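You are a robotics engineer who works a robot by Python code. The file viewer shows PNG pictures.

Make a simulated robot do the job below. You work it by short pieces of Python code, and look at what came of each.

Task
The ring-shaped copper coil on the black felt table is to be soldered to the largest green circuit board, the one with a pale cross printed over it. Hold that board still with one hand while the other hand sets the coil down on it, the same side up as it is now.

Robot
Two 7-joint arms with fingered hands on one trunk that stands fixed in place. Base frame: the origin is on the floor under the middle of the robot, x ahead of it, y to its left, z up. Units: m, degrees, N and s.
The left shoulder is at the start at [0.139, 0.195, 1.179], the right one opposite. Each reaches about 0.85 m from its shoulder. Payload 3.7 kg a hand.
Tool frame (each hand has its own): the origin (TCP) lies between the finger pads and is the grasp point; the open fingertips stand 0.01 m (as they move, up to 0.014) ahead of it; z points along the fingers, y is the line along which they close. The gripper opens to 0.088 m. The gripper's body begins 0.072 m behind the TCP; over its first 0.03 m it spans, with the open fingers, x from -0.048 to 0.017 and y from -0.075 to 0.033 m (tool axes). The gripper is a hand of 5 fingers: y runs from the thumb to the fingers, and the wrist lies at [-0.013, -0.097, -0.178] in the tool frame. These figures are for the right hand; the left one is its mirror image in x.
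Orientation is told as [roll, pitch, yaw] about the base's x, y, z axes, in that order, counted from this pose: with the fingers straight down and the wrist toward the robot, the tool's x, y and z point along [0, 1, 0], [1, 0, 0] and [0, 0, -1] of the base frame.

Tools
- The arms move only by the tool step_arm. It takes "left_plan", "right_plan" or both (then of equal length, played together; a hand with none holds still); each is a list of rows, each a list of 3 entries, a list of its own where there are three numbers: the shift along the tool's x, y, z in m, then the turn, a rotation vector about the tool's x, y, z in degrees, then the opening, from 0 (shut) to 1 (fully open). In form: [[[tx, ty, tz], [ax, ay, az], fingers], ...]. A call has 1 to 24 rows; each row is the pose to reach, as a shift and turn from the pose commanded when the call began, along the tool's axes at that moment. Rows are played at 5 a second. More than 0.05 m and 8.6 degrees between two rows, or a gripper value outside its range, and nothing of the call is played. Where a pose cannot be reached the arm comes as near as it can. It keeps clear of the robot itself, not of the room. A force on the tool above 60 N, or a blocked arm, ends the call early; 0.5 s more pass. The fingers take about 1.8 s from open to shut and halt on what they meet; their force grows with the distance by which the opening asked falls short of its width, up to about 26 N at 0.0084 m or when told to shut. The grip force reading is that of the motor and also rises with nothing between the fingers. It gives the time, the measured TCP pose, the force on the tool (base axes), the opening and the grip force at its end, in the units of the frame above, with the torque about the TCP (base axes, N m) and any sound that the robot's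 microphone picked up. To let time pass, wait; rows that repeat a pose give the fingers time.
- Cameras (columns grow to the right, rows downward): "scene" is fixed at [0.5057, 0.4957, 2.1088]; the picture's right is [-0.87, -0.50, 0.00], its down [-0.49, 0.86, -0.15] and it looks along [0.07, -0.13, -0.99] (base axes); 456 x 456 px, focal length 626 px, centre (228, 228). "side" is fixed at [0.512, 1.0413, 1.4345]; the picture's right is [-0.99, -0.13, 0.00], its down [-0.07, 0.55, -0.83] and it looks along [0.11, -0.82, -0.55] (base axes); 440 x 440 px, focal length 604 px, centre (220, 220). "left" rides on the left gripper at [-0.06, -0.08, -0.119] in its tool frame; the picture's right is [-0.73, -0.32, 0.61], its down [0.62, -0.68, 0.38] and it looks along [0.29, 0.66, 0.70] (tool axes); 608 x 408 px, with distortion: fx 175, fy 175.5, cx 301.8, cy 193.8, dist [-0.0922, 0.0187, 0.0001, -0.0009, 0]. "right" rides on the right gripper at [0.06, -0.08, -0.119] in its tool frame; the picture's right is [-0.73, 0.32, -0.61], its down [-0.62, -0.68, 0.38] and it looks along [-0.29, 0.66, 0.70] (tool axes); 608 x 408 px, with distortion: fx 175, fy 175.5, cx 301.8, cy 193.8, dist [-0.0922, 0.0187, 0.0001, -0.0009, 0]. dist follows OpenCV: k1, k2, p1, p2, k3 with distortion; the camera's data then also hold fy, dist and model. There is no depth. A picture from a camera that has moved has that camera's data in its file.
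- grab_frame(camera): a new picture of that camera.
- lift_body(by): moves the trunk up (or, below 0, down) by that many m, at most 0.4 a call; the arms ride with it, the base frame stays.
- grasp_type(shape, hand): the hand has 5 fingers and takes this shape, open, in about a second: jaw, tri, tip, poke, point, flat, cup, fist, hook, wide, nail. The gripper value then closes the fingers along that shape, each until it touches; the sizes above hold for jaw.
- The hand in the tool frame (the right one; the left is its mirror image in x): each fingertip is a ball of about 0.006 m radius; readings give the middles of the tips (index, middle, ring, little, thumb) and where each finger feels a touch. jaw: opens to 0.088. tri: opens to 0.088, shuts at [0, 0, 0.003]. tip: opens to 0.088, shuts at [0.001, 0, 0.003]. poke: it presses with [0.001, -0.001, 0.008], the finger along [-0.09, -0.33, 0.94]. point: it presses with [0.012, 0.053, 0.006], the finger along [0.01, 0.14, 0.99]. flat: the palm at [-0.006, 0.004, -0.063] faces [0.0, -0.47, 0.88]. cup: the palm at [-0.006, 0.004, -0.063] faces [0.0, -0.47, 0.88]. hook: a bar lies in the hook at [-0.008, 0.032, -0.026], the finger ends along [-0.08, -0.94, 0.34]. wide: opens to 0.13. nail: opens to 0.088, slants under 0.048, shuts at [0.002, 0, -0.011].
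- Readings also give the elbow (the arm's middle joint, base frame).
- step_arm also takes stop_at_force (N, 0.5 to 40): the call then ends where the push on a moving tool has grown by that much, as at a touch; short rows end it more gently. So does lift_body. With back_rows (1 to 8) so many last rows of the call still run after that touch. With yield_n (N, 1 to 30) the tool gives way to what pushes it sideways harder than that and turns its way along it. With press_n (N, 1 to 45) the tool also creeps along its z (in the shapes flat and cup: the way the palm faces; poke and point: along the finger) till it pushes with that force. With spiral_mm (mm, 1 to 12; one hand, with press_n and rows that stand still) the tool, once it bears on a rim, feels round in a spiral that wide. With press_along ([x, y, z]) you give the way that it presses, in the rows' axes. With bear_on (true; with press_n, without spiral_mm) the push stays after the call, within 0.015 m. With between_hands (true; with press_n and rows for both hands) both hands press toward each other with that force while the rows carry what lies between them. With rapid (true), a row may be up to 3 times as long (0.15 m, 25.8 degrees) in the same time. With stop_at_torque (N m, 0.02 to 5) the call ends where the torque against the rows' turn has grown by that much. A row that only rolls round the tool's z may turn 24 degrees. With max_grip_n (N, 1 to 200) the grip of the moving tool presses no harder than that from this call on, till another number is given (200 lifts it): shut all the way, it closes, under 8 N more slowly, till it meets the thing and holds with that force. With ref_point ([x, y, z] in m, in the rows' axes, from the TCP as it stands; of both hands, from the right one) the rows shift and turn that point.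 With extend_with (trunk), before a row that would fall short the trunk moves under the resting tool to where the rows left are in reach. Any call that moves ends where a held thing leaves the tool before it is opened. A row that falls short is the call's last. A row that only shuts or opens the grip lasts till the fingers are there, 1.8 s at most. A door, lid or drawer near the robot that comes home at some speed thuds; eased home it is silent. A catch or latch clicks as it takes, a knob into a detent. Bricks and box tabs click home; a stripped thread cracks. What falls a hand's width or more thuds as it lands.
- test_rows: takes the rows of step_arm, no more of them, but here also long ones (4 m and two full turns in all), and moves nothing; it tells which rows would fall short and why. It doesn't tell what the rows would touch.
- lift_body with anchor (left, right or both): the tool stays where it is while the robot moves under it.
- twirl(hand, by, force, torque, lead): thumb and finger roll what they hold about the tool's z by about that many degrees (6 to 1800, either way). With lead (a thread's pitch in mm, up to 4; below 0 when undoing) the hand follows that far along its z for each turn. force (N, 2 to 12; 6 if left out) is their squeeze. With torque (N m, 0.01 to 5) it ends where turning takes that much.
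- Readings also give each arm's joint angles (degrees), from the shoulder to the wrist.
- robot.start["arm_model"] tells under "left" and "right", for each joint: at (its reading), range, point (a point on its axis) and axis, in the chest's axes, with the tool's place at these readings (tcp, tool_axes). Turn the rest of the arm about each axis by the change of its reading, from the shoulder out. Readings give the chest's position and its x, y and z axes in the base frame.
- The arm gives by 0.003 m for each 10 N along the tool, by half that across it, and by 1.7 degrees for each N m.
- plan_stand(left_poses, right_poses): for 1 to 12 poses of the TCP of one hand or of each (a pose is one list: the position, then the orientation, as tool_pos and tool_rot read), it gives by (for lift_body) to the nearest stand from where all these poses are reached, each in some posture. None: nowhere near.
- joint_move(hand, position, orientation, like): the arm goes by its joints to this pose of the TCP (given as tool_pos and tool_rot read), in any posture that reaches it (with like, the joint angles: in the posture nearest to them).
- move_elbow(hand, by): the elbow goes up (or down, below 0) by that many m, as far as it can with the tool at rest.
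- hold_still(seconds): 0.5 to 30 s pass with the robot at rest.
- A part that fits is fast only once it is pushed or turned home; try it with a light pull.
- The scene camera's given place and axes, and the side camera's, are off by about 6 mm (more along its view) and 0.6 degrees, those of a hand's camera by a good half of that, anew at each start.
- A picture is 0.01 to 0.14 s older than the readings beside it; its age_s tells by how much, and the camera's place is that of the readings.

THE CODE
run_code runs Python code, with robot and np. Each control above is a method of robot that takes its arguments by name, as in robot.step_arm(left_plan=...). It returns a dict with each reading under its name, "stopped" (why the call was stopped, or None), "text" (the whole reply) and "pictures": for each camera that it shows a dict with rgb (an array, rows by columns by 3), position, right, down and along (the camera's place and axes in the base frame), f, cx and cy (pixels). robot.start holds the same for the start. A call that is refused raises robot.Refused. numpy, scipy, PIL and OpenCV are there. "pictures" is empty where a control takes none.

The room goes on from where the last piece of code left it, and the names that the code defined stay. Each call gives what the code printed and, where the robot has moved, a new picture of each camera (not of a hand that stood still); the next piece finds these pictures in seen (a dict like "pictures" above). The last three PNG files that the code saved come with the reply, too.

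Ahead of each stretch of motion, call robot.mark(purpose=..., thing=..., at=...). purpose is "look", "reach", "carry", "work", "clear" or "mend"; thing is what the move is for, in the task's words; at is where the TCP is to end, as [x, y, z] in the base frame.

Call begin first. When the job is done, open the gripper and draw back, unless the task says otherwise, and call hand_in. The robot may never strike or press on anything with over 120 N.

Request:
begin()

```text
The code runs in /workdir/runs/start0.
time: 0.0
left_tool_pos: [0.4239, 0.4498, 1.1075]
left_tool_rot: [0.1, 0.0, 0.0]
left_ft_force: [-0.3, -0.5, 0.1]
left_moment: [0.0, 0.0, 0.03]
left_width: 0.0877
left_finger_force: 0.0
left_shape: jaw
left_fingertips: [[-0.0055, 0.0494, 0.0021], [0.0091, 0.05, 0.0031], [0.0227, 0.0496, -0.0001], [0.0358, 0.0479, -0.0164], [0.0006, -0.0499, 0.0005]]
left_joint angles: [5.9, 63.3, 56.3, 126.2, 78.5, -103.8, 13.5]
left_elbow: [0.1285, 0.5012, 1.0527]
right_tool_pos: [0.5091, 0.0775, 1.1069]
right_tool_rot: [0.0, 0.1, 0.0]
right_ft_force: [0.4, -0.4, 0.3]
right_moment: [0.03, 0.0, -0.02]
right_width: 0.0875
right_finger_force: 0.0
right_shape: jaw
right_fingertips: [[0.0051, 0.049, 0.002], [-0.008, 0.05, 0.0031], [-0.0225, 0.0496, 0.0002], [-0.0363, 0.0483, -0.0164], [-0.0001, -0.0506, 0.001]]
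right_joint angles: [110.9, 10.8, -73.8, 115.9, -117.5, 110.8, -84.9]
right_elbow: [0.4706, -0.2306, 1.2082]
trunk travel left (down, up): [-0.2, 0.215]
chest position: [0.1203, -0.0012, 1.1855]
chest axes: [[0.954, 0.0004, -0.2998], [-0.0004, 1.0, 0.0], [0.2998, 0.0001, 0.954]]
at 0 s; pictures: scene, right, left, side
```

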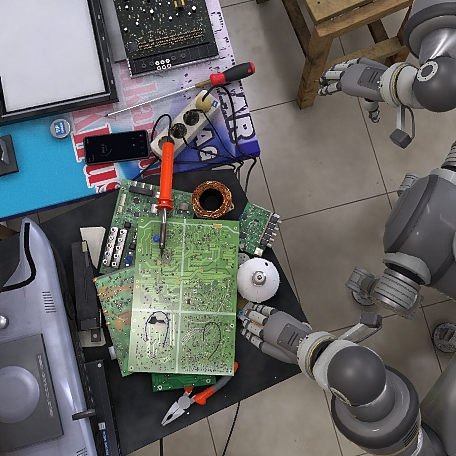

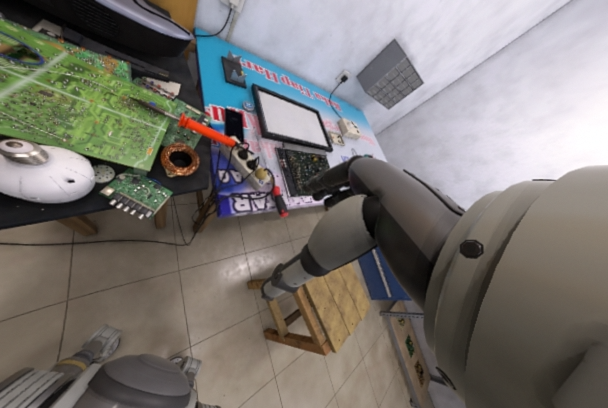

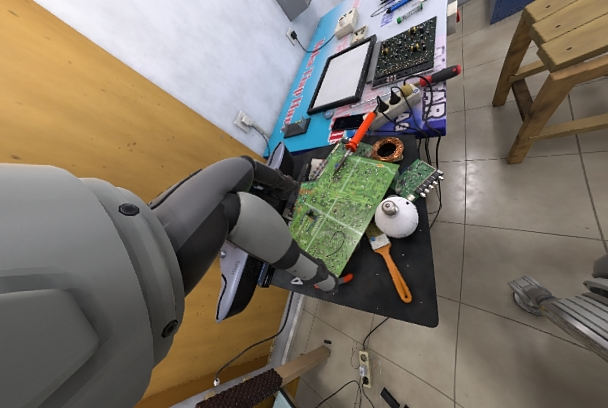

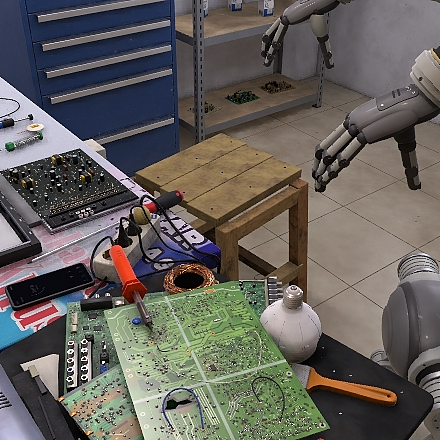

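```python
import numpy as np, cv2
from PIL import Image
S=robot.start
print(S.keys())
P=S['pictures']
for k,v in P.items():
    print(k,{a:(b if a!='rgb' else b.shape) for a,b in v.items()})
def crop(pic,x0,y0,x1,y1,s,name,grid=20):
    im=pic['rgb'][y0:y1,x0:x1]
    im=cv2.resize(im,None,fx=s,fy=s,interpolation=cv2.INTER_CUBIC).copy()
    if grid:
        for x in range((x0//grid+1)*grid,x1,grid):
            X=int((x-x0+.5)*s); cv2.line(im,(X,0),(X,8),(255,255,0),1); cv2.putText(im,str(x),(X-12,20),0,0.4,(255,255,0),1)
        for y in range((y0//grid+1)*grid,y1,grid):
            Y=int((y-y0+.5)*s); cv2.line(im,(0,Y),(8,Y),(255,255,0),1); cv2.putText(im,str(y),(10,Y+4),0,0.4,(255,255,0),1)
    Image.fromarray(im).save(name)
crop(P['scene'],70,140,320,430,4,'a.png')
crop(P['side'],40,220,360,440,4,'b.png')
crop(P['right'],0,20,260,240,4,'c.png')
print(S['arm_model'])
```

```text
dict_keys(['stopped', 'text', 'time', 'left_tool_pos', 'left_tool_rot', 'left_ft_force', 'left_moment', 'left_width', 'left_finger_force', 'left_shape', 'left_fingertips', 'left_joint angles', 'left_elbow', 'right_tool_pos', 'right_tool_rot', 'right_ft_force', 'right_moment', 'right_width', 'right_finger_force', 'right_shape', 'right_fingertips', 'right_joint angles', 'right_elbow', 'trunk travel left (down, up)', 'chest position', 'chest axes', 'pictures', 'arm_model'])
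scene {'position': array([0.5057, 0.4957, 2.1088]), 'right': array([-0.8665, -0.4993,  0.    ]), 'down': array([-0.4937,  0.8568, -0.1491]), 'along': array([ 0.0744, -0.1292, -0.9888]), 'f': 626.4, 'cx': 228.0, 'cy': 228.0, 'age_s': 0.047, 'rgb': (456, 456, 3)}
right {'position': array([0.4297, 0.1366, 1.2259]), 'right': array([ 0.3235, -0.7263,  0.6065]), 'down': array([-0.6812, -0.6236, -0.3835]), 'along': array([ 0.6567, -0.2891, -0.6966]), 'f': 175.0, 'cx': 301.8, 'cy': 193.8, 'fy': 175.5, 'dist': array([-0.0922,  0.0187,  0.0001, -0.0009,  0.    ]), 'model': 'radial', 'age_s': 0.038, 'rgb': (408, 608, 3)}
left {'position': array([0.3451, 0.3905, 1.2271]), 'right': array([-0.3221, -0.726 , -0.6076]), 'down': array([-0.6823,  0.6229, -0.3826]), 'along': array([ 0.6563,  0.2914, -0.696 ]), 'f': 175.0, 'cx': 301.8, 'cy': 193.8, 'fy': 175.5, 'dist': array([-0.0922,  0.0187,  0.0001, -0.0009,  0.    ]), 'model': 'radial', 'age_s': 0.018, 'rgb': (408, 608, 3)}
side {'position': array([0.512 , 1.0413, 1.4345]), 'right': array([-0.9911, -0.1331,  0.    ]), 'down': array([-0.0738,  0.5499, -0.832 ]), 'along': array([ 0.1107, -0.8246, -0.5548]), 'f': 604.4, 'cx': 220.0, 'cy': 220.0, 'age_s': 0.041, 'rgb': (440, 440, 3)}
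{'left': {'at': [5.93, 63.34, 56.34, 126.22, 78.46, -103.77, 13.52], 'range': [[-66.0, 170.0], [-23.0, 147.0], [-147.0, 147.0], [2.0, 144.0], [-164.0, 164.0], [-115.0, 115.0], [-172.0, 172.0]], 'point': [[0.02, 0.125, 0.0], [0.02, 0.195, 0.0], [0.0246, 0.2842, -0.0446], [0.0497, 0.5036, -0.1246], [0.0941, 0.5096, -0.0321], [0.1684, 0.4622, 0.1573], [0.2131, 0.4622, 0.1253]], 'axis': [[0.0, -1.0, 0.0], [0.9947, 0.0, 0.1033], [-0.0463, -0.8937, 0.4463], [0.879, -0.2487, -0.4068], [-0.3555, 0.2268, -0.9068], [-0.1356, -0.9724, -0.19], [-0.8136, -0.0002, 0.5815]], 'slides': [False, False, False, False, False, False, False], 'tcp': [0.3141, 0.4496, 0.0167], 'tool_axes': [[-0.0003, 1.0, -0.0001], [0.954, 0.0004, 0.2998], [0.2998, 0.0, -0.954]]}, 'right': {'at': [110.86, 10.82, -73.83, 115.86, -117.46, 110.85, -84.9], 'range': [[-66.0, 170.0], [-23.0, 147.0], [-147.0, 147.0], [2.0, 144.0], [-164.0, 164.0], [-115.0, 115.0], [-172.0, 172.0]], 'point': [[0.02, -0.125, 0.0], [0.02, -0.195, 0.0], [0.1116, -0.2138, 0.0349], [0.3275, -0.2292, 0.1261], [0.32, -0.1304, 0.1535], [0.2494, 0.064, 0.1827], [0.2941, 0.064, 0.1507]], 'axis': [[0.0, -1.0, 0.0], [0.3561, 0.0, -0.9344], [0.9178, -0.1878, 0.3498], [-0.3909, -0.2736, 0.8788], [-0.338, 0.9308, 0.1394], [-0.5794, -0.089, -0.8102], [0.8134, 0.0001, -0.5817]], 'slides': [False, False, False, False, False, False, False], 'tcp': [0.3951, 0.0766, 0.042], 'tool_axes': [[-0.0002, 1.0, 0.0], [0.9541, 0.0002, 0.2995], [0.2995, 0.0, -0.9541]]}}
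at 0 s; pictures: a.png, b.png, c.png
```

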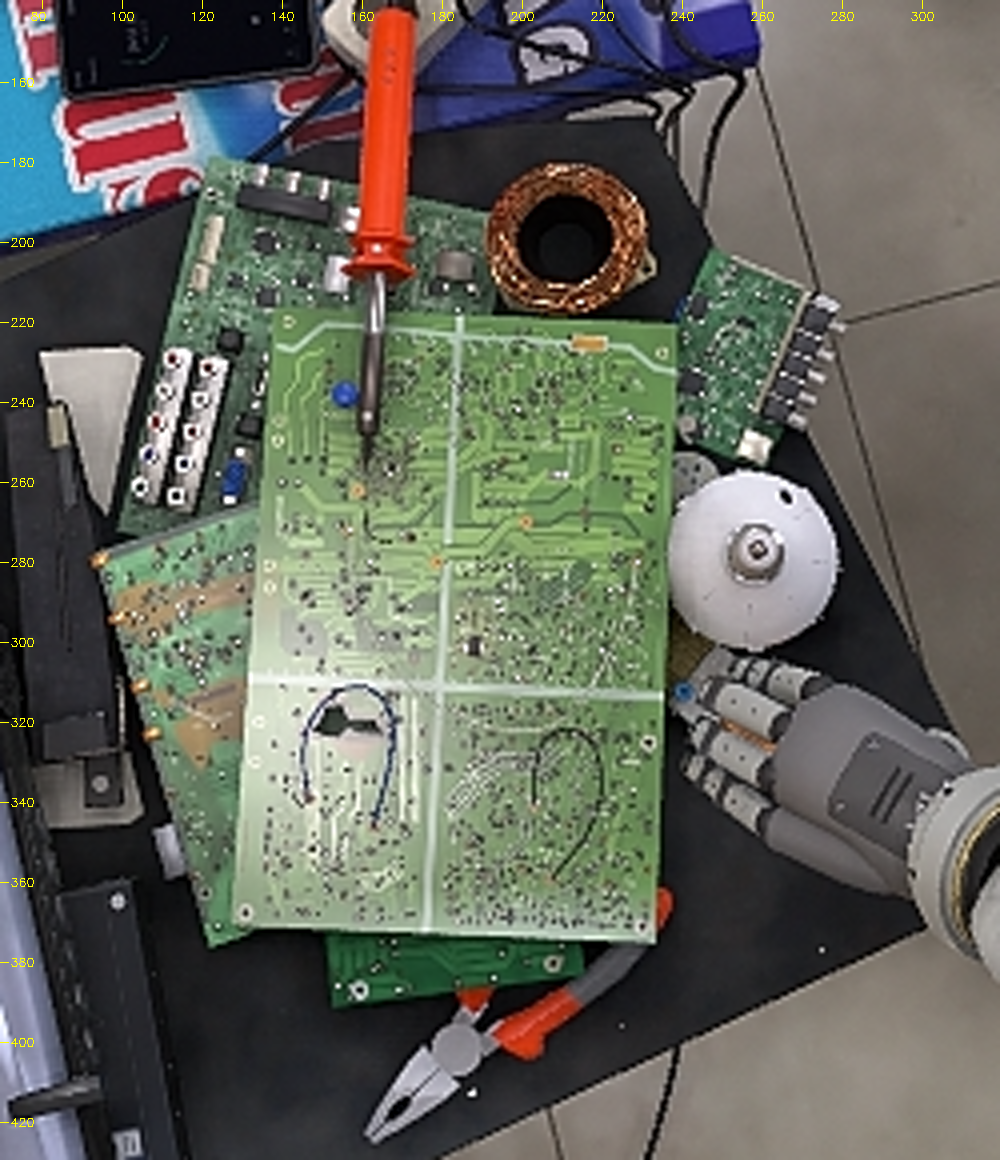

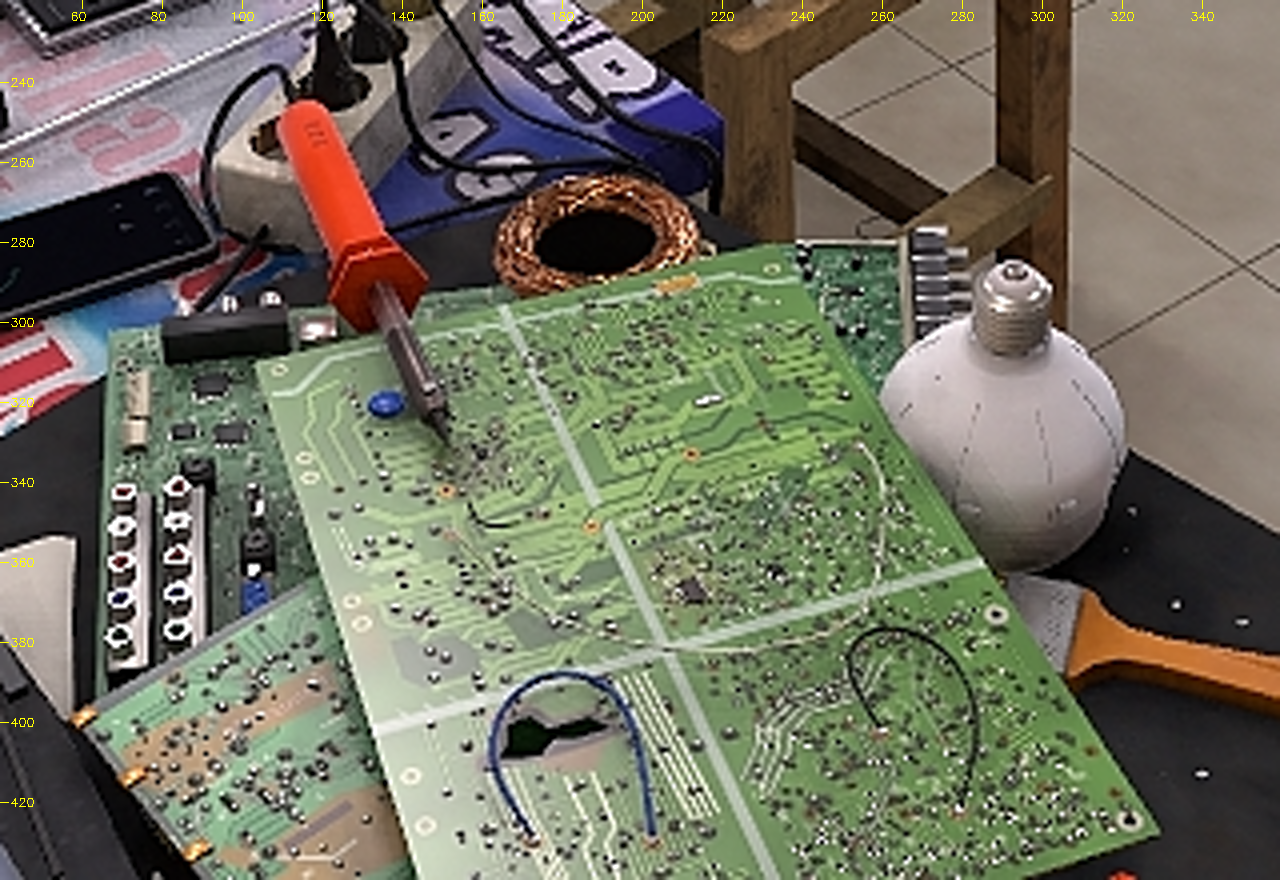

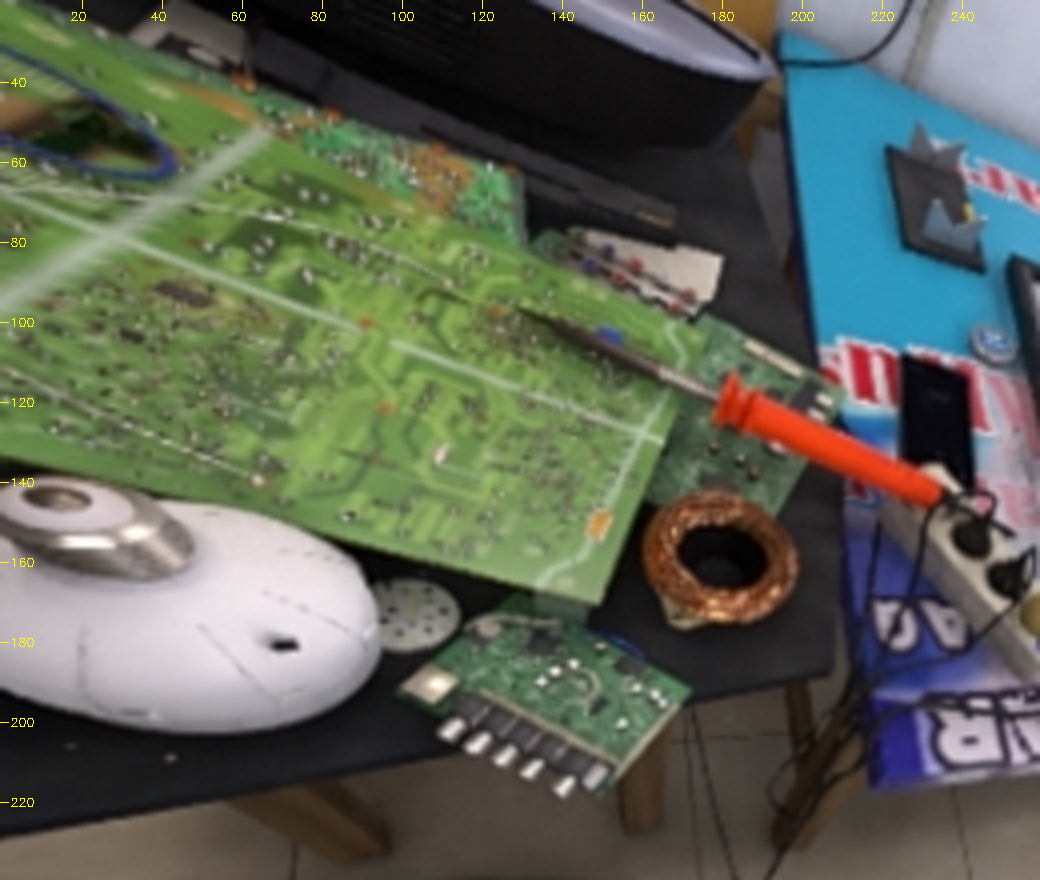

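```python
def ray(pic,u,v):
    if 'dist' in pic and pic.get('dist') is not None:
        K=np.array([[pic['f'],0,pic['cx']],[0,pic['fy'],pic['cy']],[0,0,1]])
        p=cv2.undistortPointsIter(np.array([[[u,v]]],float),K,np.array(pic['dist'],float),None,None,(cv2.TERM_CRITERIA_COUNT|cv2.TERM_CRITERIA_EPS,200,1e-10))[0,0]
        x,y=p
    else:
        x=(u-pic['cx'])/pic['f']; y=(v-pic['cy'])/pic['f']
    d=x*np.array(pic['right'])+y*np.array(pic['down'])+np.array(pic['along'])
    return np.array(pic['position']),d/np.linalg.norm(d)
def proj(pic,p):
    d=np.array(p)-pic['position']
    x,y,z=d@pic['right'],d@pic['down'],d@pic['along']
    x/=z;y/=z
    if 'dist' in pic:
        k1,k2,p1,p2,k3=pic['dist']; r2=x*x+y*y; f=1+k1*r2+k2*r2*r2+k3*r2**3
        x,y=x*f+2*p1*x*y+p2*(r2+2*x*x),y*f+p1*(r2+2*y*y)+2*p2*x*y
        return np.array([pic['cx']+pic['f']*x,pic['cy']+pic['fy']*y])
    return np.array([pic['cx']+pic['f']*x,pic['cy']+pic['f']*y])
def tri(obs):
    A=np.zeros((3,3));b=np.zeros(3)
    R=[ray(*o) for o in obs]
    for o,d in R:
        M=np.eye(3)-np.outer(d,d);A+=M;b+=M@o
    p=np.linalg.solve(A,b)
    return p,[round(float(np.linalg.norm(np.cross(p-o,d))),4) for o,d in R]
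def onz(pic,u,v,z):
    o,d=ray(pic,u,v); return o+d*(z-o[2])/d[2]
np.set_printoptions(precision=4,suppress=True)
crop(P['left'],270,110,460,320,5,'a.png',10)
crop(P['scene'],170,165,290,285,8,'b.png',10)
crop(P['side'],140,245,280,345,8,'c.png',10)
```

```text
at 0 s; pictures: a.png, b.png, c.png
```

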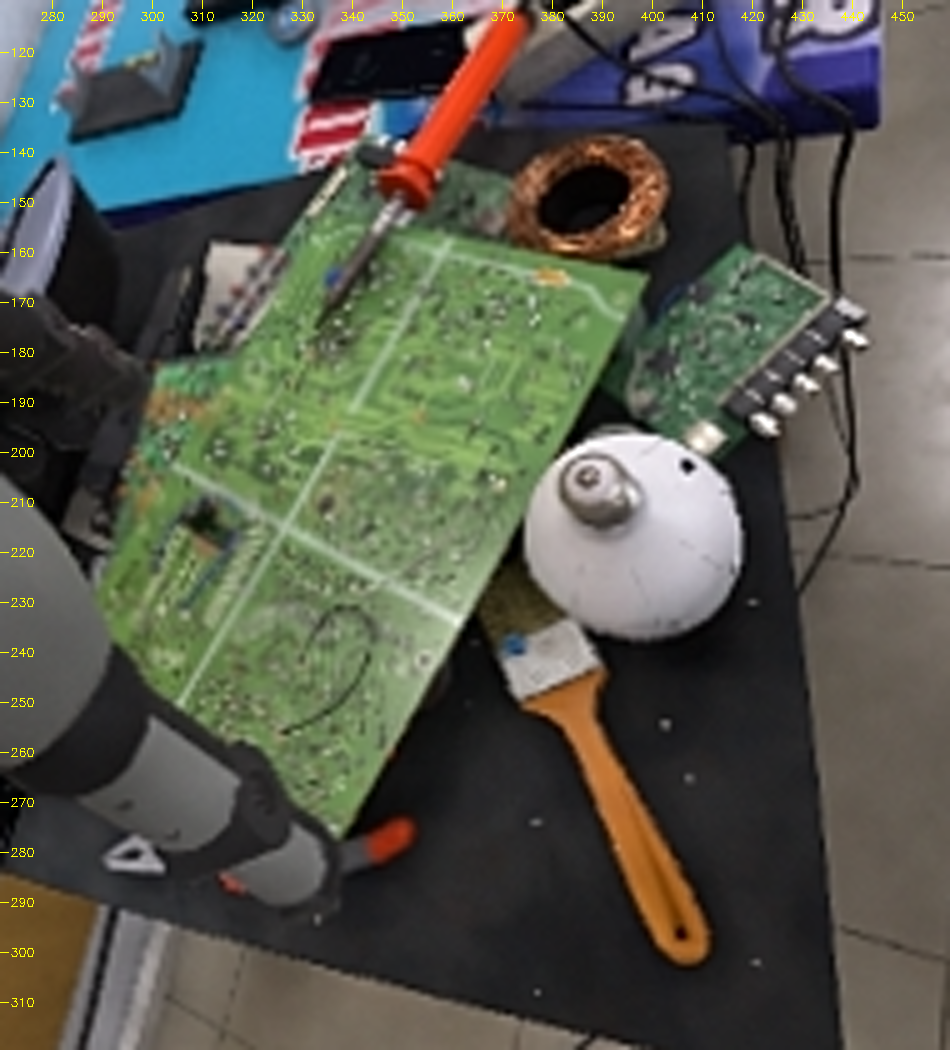

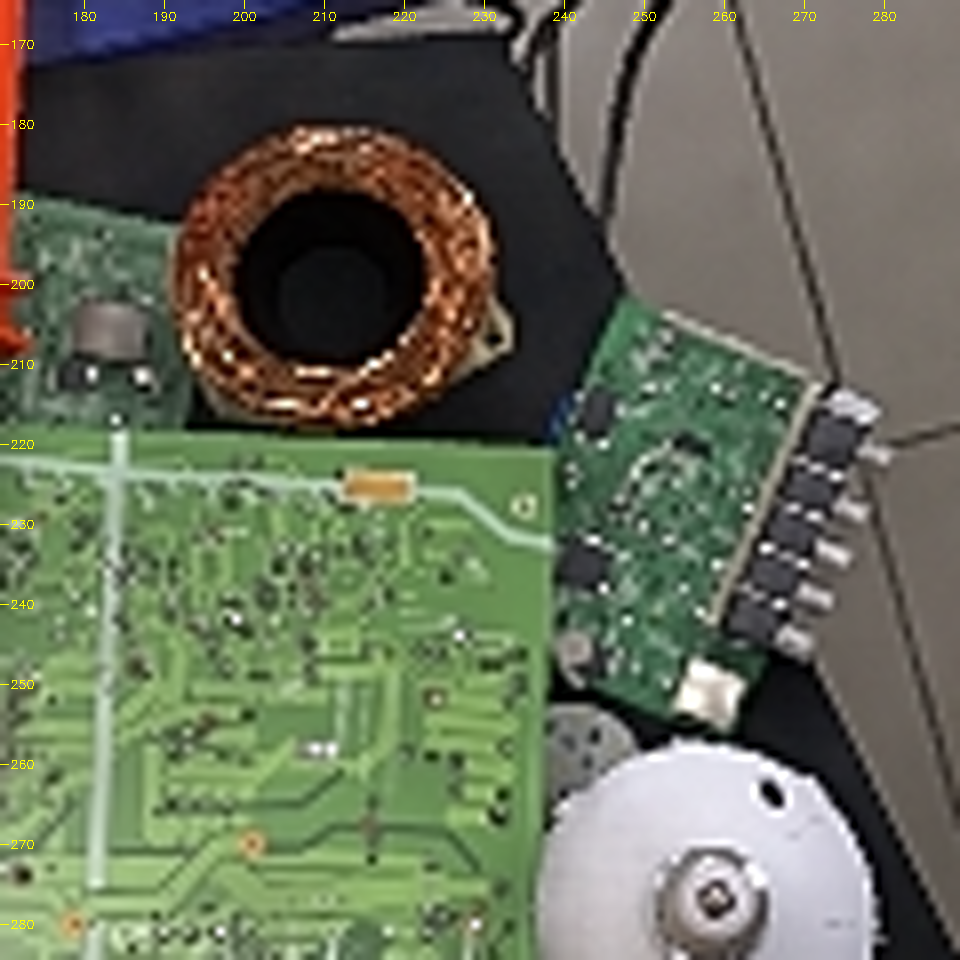

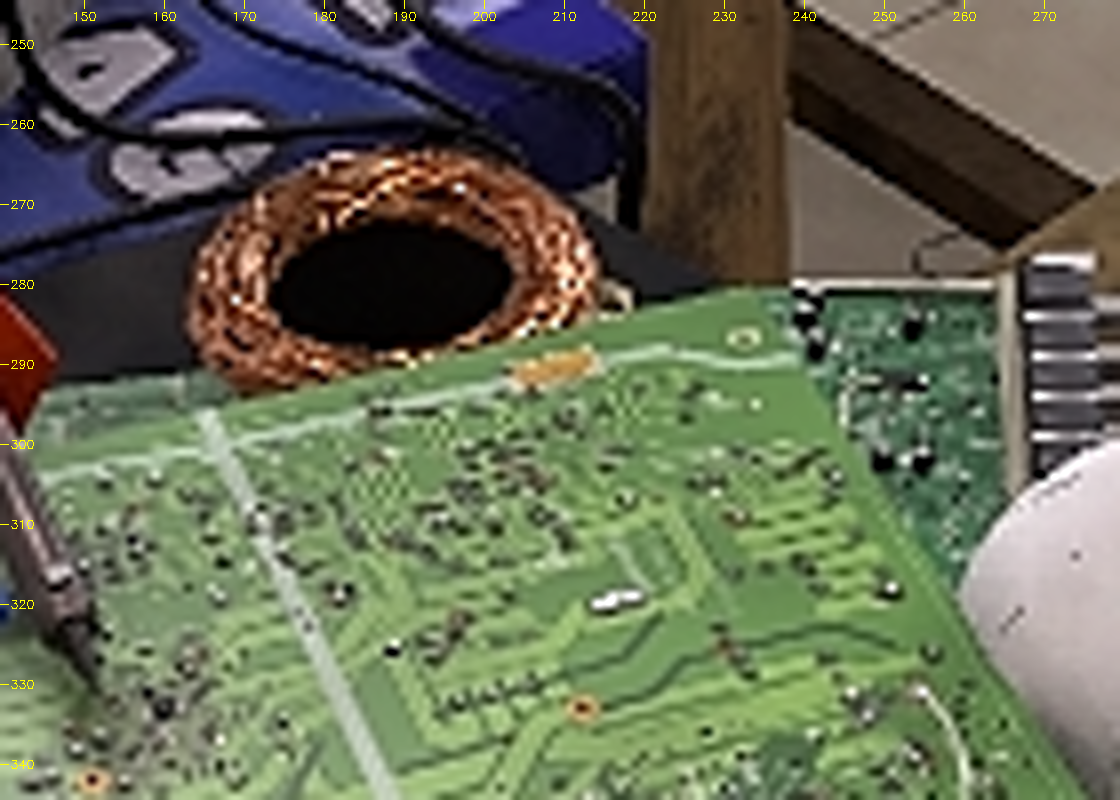

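```python
from scipy.optimize import least_squares
from scipy.spatial.transform import Rotation as Rot
F={
'c_nr':dict(scene=(238.6,220.6),side=(235.3,280.6),left=(399.1,163.9),right=(149,170.7)),
'orect':dict(scene=(216.75,225.4),side=(208.6,290.6),left=(379.5,164.9),right=(149.2,150.5)),
'cross':dict(scene=(179.5,311.5),side=(206.5,382),left=(326.9,214.9),right=(29,78.5)),
'o1':dict(scene=(201,269.9),side=(212.25,333),left=(353.3,192.5),right=(96,121.5)),
'o2':dict(scene=(178.6,279.9),side=(187.25,351),left=(336.5,194.5),right=(91.25,100.25)),
'c_nl':dict(scene=(233.25,375.25),side=(329.5,427.5),left=(338,277)),
'c_fr':dict(scene=(138,216.75),side=(103.5,310),right=(176.2,103.2)),
'coil':dict(scene=(210.75,199.3),side=(188.5,280.1),left=(386.5,149.1),right=(180,158.5)),
'bulb':dict(scene=(258.9,277),side=(293,287),left=(387.1,204.7),right=(13.25,143.75)),
'irontip':dict(scene=(161,257),side=(152.5,332.5),left=(333,175),right=(129.5,97)),
'blue':dict(scene=(155.6,238),side=(136,320.5),left=(336,164.7),right=(152,103)),
'tblcorner':dict(scene=(233,168.7),left=(414.5,134.5),right=(207.5,187.5)),
'smallc':dict(scene=(247.5,201.5),left=(417.3,158.2),right=(172.2,192.5)),
'smallw':dict(scene=(258.3,251.3),left=(410.7,197),right=(107,190.5)),
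'crossR':dict(scene=(235,313.5),side=(285,360.5),left=(361.5,234)),
'crossT':dict(scene=(184.5,218.5),side=(165.3,295.8),left=(358.5,157.5),right=(165,129.7)),
'hole_bulb':dict(scene=(266,263.6),left=(407,202.7),right=(70.5,180.5)),
}
for k,o in F.items():
    print(k,*tri([(P[c],*uv) for c,uv in o.items()]))
def adj(pic,d):
    q=dict(pic);R=Rot.from_rotvec(d[3:]).as_matrix()
    q['position']=pic['position']+d[:3]
    for a in('right','down','along'):q[a]=R@pic[a]
    return q
cams=['scene','side','left','right']
def BA(F,P,cams,sig):
    names=list(F)
    x0=np.r_[np.zeros(6*len(cams)),np.concatenate([tri([(P[c],*uv) for c,uv in F[k].items()])[0] for k in names])]
    def res(x):
        C={c:adj(P[c],x[6*i:6*i+6]) for i,c in enumerate(cams)};r=[]
        for i,c in enumerate(cams):
            r+=list(x[6*i:6*i+3]/sig[c][0])+list(x[6*i+3:6*i+6]/np.radians(sig[c][1]))
        for j,k in enumerate(names):
            p=x[6*len(cams)+3*j:][:3]
            for c,uv in F[k].items(): r+=list((proj(C[c],p)-uv)/0.6)
        return np.array(r)
    s=least_squares(res,x0,loss='soft_l1',x_scale=0.01)
    x=s.x
    C={c:adj(P[c],x[6*i:6*i+6]) for i,c in enumerate(cams)}
    X={k:x[6*len(cams)+3*j:][:3] for j,k in enumerate(names)}
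    for i,c in enumerate(cams):print(c,x[6*i:6*i+3],np.degrees(x[6*i+3:6*i+6]))
    for k in names: print(k,X[k],{c:np.round(proj(C[c],X[k])-uv,1).tolist() for c,uv in F[k].items()})
    return C,X
sig=dict(scene=(.005,.45),side=(.005,.45),left=(.0025,.25),right=(.0025,.25))
C,X=BA(F,P,cams,sig)
```

```text
c_nr [0.5876 0.2977 0.82  ] [0.0063, 0.0004, 0.0057, 0.0061]
orect [0.623  0.3305 0.821 ] [0.0047, 0.0029, 0.0041, 0.0065]
cross [0.5982 0.5204 0.829 ] [0.0064, 0.0034, 0.004, 0.006]
o1 [0.6035 0.4269 0.8256] [0.0053, 0.003, 0.004, 0.0073]
o2 [0.6324 0.4675 0.8269] [0.0055, 0.0031, 0.0041, 0.007]
c_nl [0.4452 0.5712 0.8305] [0.0095, 0.0033, 0.0075]
c_fr [0.7724 0.3992 0.8214] [0.0047, 0.004, 0.0067]
coil [0.6635 0.2853 0.8011] [0.0054, 0.0026, 0.0054, 0.0064]
bulb [0.4942 0.3845 0.8876] [0.006, 0.0036, 0.0045, 0.0072]
irontip [0.6874 0.4445 0.8344] [0.0057, 0.001, 0.0062, 0.0056]
blue [0.7179 0.4179 0.828 ] [0.0044, 0.0014, 0.0042, 0.0057]
tblcorner [0.6598 0.1977 0.772 ] [0.0048, 0.0049, 0.0052]
smallc [0.595  0.2456 0.7744] [0.0055, 0.0052, 0.0057]
smallw [0.5207 0.3283 0.7796] [0.0063, 0.0058, 0.0056]
crossR [0.5012 0.4681 0.8287] [0.0051, 0.0019, 0.004]
crossT [0.688  0.3531 0.8213] [0.0038, 0.0026, 0.0021, 0.0064]
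hole_bulb [0.4944 0.3491 0.8316] [0.0057, 0.0053, 0.0053]
scene [-0.0009 -0.0016 -0.0053] [-0.3084  0.2062  0.335 ]
side [-0.0024  0.0027  0.0014] [-0.114  -0.0633 -0.2557]
left [-0.0016  0.0011  0.0003] [ 0.123   0.1502 -0.119 ]
right [ 0.0039 -0.0014  0.0002] [-0.0483 -0.1421 -0.0561]
c_nr [0.5859 0.2951 0.8204] {'scene': [0.4, 0.0], 'side': [-2.1, -0.3], 'left': [0.2, 0.7], 'right': [-0.2, 0.0]}
orect [0.6207 0.3278 0.8226] {'scene': [-0.2, 0.1], 'side': [0.2, 0.0], 'left': [0.1, -0.2], 'right': [0.1, -0.0]}
cross [0.5962 0.5167 0.8302] {'scene': [-0.0, -0.6], 'side': [-0.1, 0.1], 'left': [-0.0, -0.4], 'right': [-0.3, 0.2]}
o1 [0.6012 0.4239 0.8271] {'scene': [-0.1, 0.2], 'side': [0.3, 0.0], 'left': [0.2, -0.1], 'right': [0.3, -0.3]}
o2 [0.63   0.4644 0.8286] {'scene': [-0.1, 0.2], 'side': [0.4, 0.1], 'left': [-0.1, -0.2], 'right': [0.3, -0.2]}
c_nl [0.4404 0.5679 0.8313] {'scene': [0.2, -1.9], 'side': [-0.1, 0.1], 'left': [-0.6, 1.8]}
c_fr [0.7697 0.3944 0.8245] {'scene': [0.2, 0.1], 'side': [0.1, 0.2], 'right': [0.7, -0.4]}
coil [0.6611 0.2829 0.8032] {'scene': [0.2, 0.0], 'side': [0.1, 0.0], 'left': [-0.6, 0.1], 'right': [0.3, 0.1]}
bulb [0.4921 0.382  0.8886] {'scene': [0.2, 0.1], 'side': [0.4, 0.0], 'left': [-0.2, 0.1], 'right': [0.2, -0.3]}
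irontip [0.6844 0.4417 0.8354] {'scene': [0.0, -0.3], 'side': [-0.4, -0.3], 'left': [-0.1, 0.9], 'right': [-0.6, 0.4]}
blue [0.7149 0.4147 0.8295] {'scene': [-0.2, 0.2], 'side': [-0.2, -0.2], 'left': [0.2, 0.1], 'right': [-0.2, 0.3]}
tblcorner [0.6581 0.1953 0.7743] {'scene': [-0.2, -0.1], 'left': [0.2, -0.0], 'right': [-0.2, -0.0]}
smallc [0.5937 0.2429 0.7763] {'scene': [0.0, 0.1], 'left': [0.0, -0.0], 'right': [0.1, -0.0]}
smallw [0.5195 0.3253 0.782 ] {'scene': [0.2, -0.0], 'left': [-0.4, -0.1], 'right': [0.0, 0.2]}
crossR [0.497  0.4652 0.8292] {'scene': [-0.1, 0.2], 'side': [0.1, -0.0], 'left': [0.2, -0.2]}
crossT [0.6852 0.3495 0.8233] {'scene': [-0.1, 0.3], 'side': [-0.0, 0.1], 'left': [1.0, -0.9], 'right': [-0.0, -0.2]}
hole_bulb [0.4936 0.346  0.8334] {'scene': [-0.2, -0.1], 'left': [-0.1, -0.1], 'right': [-0.1, 0.2]}
at 0 s; pictures: none, as the robot has not moved
```

```python
def projN(pic,Pts):
    d=Pts-pic['position']
    x,y,z=d@pic['right'],d@pic['down'],d@pic['along']
    x=x/z;y=y/z
    if 'dist' in pic:
        k1,k2,p1,p2,k3=pic['dist']; r2=x*x+y*y; f=1+k1*r2+k2*r2*r2+k3*r2**3
        x,y=x*f+2*p1*x*y+p2*(r2+2*x*x),y*f+p1*(r2+2*y*y)+2*p2*x*y
        return pic['cx']+pic['f']*x,pic['cy']+pic['fy']*y
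    return pic['cx']+pic['f']*x,pic['cy']+pic['f']*y
def ortho(pic,xr,yr,z,res=0.0005,step=0.02):
    # up = +x, left = +y
    xs=np.arange(xr[1],xr[0],-res); ys=np.arange(yr[1],yr[0],-res)
    XX,YY=np.meshgrid(xs,ys,indexing='ij')
    ZZ=z(XX,YY) if callable(z) else np.full_like(XX,z)
    u,v=projN(pic,np.stack([XX,YY,ZZ],-1))
    im=cv2.remap(pic['rgb'],u.astype('f4'),v.astype('f4'),cv2.INTER_CUBIC)
    for x in np.arange(np.ceil(xr[0]/step)*step,xr[1],step):
        Y=int((xr[1]-x)/res); cv2.line(im,(0,Y),(8,Y),(255,255,0),1); cv2.putText(im,'%.2f'%x,(10,Y+4),0,0.35,(255,255,0),1)
        for y in np.arange(np.ceil(yr[0]/step)*step,yr[1],step):
            cv2.circle(im,(int((yr[1]-y)/res),Y),1,(0,255,255),-1)
    for y in np.arange(np.ceil(yr[0]/step)*step,yr[1],step):
        Xp=int((yr[1]-y)/res); cv2.line(im,(Xp,0),(Xp,8),(255,255,0),1); cv2.putText(im,'%.2f'%y,(Xp-14,20),0,0.35,(255,255,0),1)
    return im
bp=np.array([X[k] for k in['c_nr','orect','cross','o1','o2','c_nl','c_fr','crossR','crossT']])
co=np.linalg.lstsq(np.c_[bp[:,:2],np.ones(len(bp))],bp[:,2],rcond=None)[0];print(co,np.c_[bp[:,:2],np.ones(len(bp))]@co-bp[:,2])
zb=lambda x,y:co[0]*x+co[1]*y+co[2]
Image.fromarray(ortho(C['scene'],(0.38,0.84),(0.16,0.72),zb,0.0005)).save('a.png')
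ims=[ortho(C[c],(0.58,0.74),(0.20,0.36),0.805,0.0003) for c in cams]
Image.fromarray(np.vstack([np.hstack(ims[:2]),np.hstack(ims[2:])])).save('b.png')
crop(P['right'],145,125,215,195,14,'c.png',10)
```

```text
[-0.0006  0.0409  0.8094] [ 0.0007 -0.0002  0.     -0.0007 -0.0005  0.0011  0.0006 -0.001  -0.    ]
at 0 s; pictures: a.png, b.png, c.png
```

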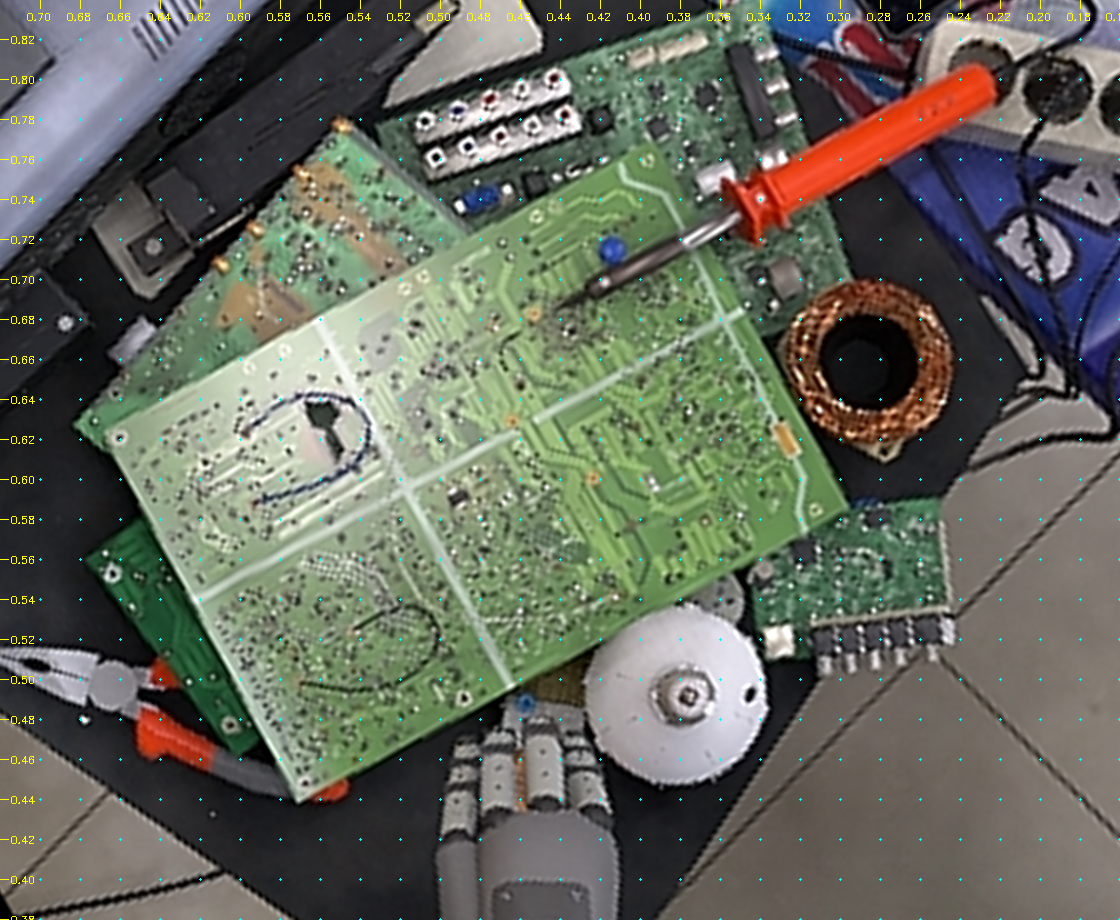

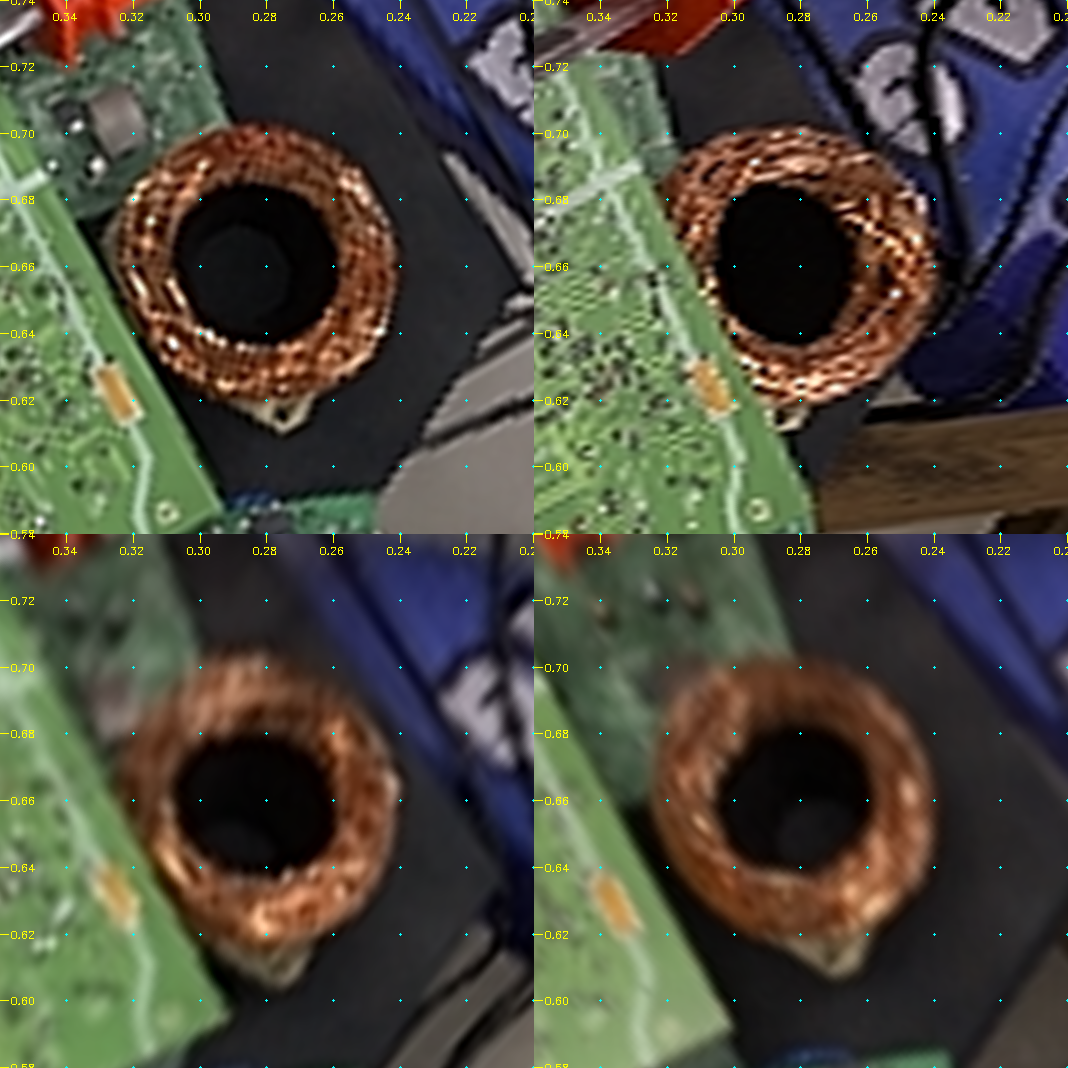

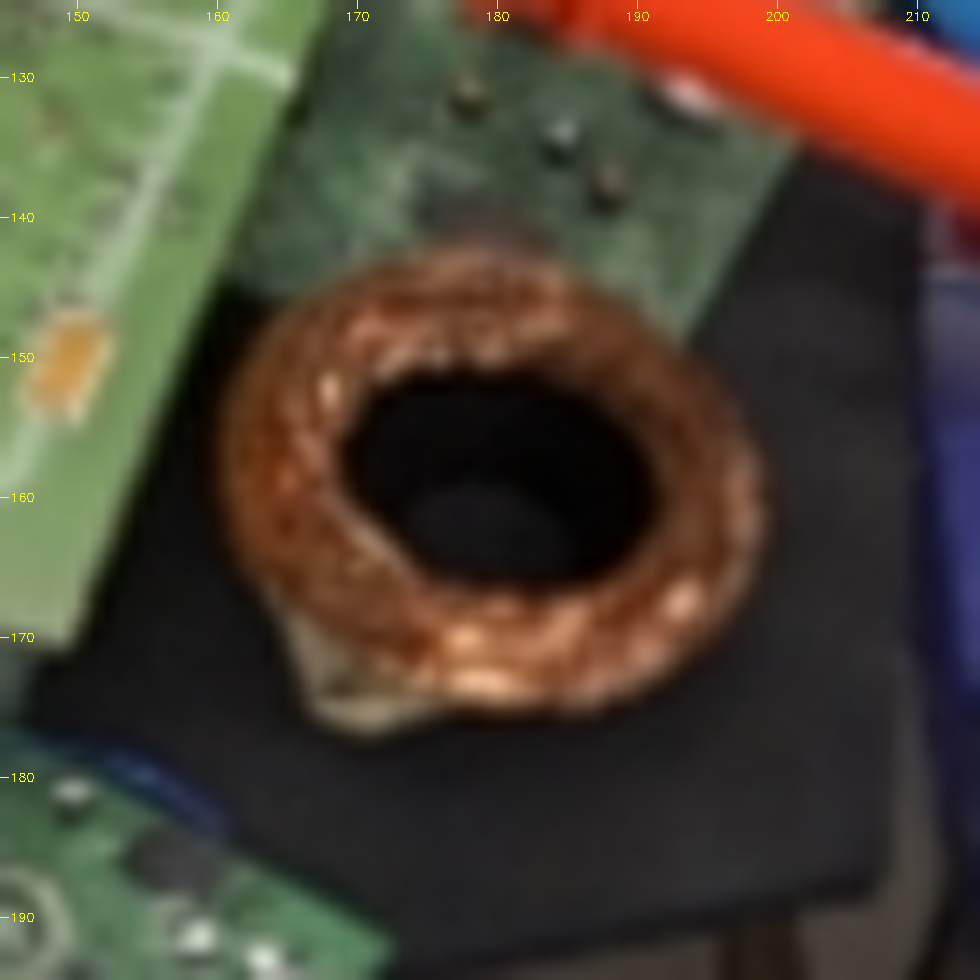

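```python
T=lambda **o: tri([(C[c],*uv) for c,uv in o.items()])
print('collar',T(scene=(164,205),side=(134,290),left=(351,146),right=(181,120)))
print('handle end',T(scene=(168,142),side=(115,249),right=(233,142)))
print('tab',T(scene=(231,206.8),left=(402,157.5),right=(169.5,173.5)))
print('tab tip',T(scene=(233.5,207.8),left=(403,158.5),right=(168,175.5),side=(218,282)))
print('blue loop top',T(scene=(158,310.7),side=(181,387.5),right=(42.5,60)))
print('black loop top',T(scene=(212,322),side=(263,376.5),left=(340,231)))
print('black end1',T(scene=(203.3,340.5),side=(259,403)))
print('black end2',T(scene=(207.5,359.5),side=(279,422),left=(326,256.3)))
print('white end',T(side=(254.5,331),left=(369,206.5),right=(64.5,139.5)))
def bright(pic,g=0.45):
    q=dict(pic);q['rgb']=(255*(pic['rgb']/255.)**g).astype('u1');return q
ims=[ortho(bright(C[c]),(0.58,0.74),(0.20,0.36),0.773,0.0003) for c in cams]
Image.fromarray(np.vstack([np.hstack(ims[:2]),np.hstack(ims[2:])])).save('a.png')
ims=[ortho(C[c],(0.46,0.72),(0.32,0.62),zb,0.0005) for c in cams]
Image.fromarray(np.vstack([np.hstack(ims[:2]),np.hstack(ims[2:])])).save('b.png')
crop(P['side'],230,60,440,220,5,'c.png',20)
```

```text
collar (array([0.7345, 0.347 , 0.8281]), [0.0014, 0.0004, 0.0013, 0.0023])
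handle end (array([0.8005, 0.2273, 0.8149]), [0.0033, 0.0016, 0.0024])
tab (array([0.6165, 0.2726, 0.7941]), [0.0013, 0.0035, 0.0025])
tab tip (array([0.6119, 0.2719, 0.7941]), [0.0011, 0.0027, 0.0011, 0.002])
blue loop top (array([0.6304, 0.5372, 0.8403]), [0.0023, 0.0052, 0.003])
black loop top (array([0.5272, 0.504 , 0.8393]), [0.0017, 0.0034, 0.0023])
black end1 (array([0.5255, 0.5429, 0.8321]), [0.0008, 0.0008])
black end2 (array([0.4994, 0.57  , 0.8338]), [0.001, 0.0011, 0.0005])
white end (array([0.5425, 0.4133, 0.8273]), [0.0006, 0.0012, 0.0009])
at 0 s; pictures: a.png, b.png, c.png
```

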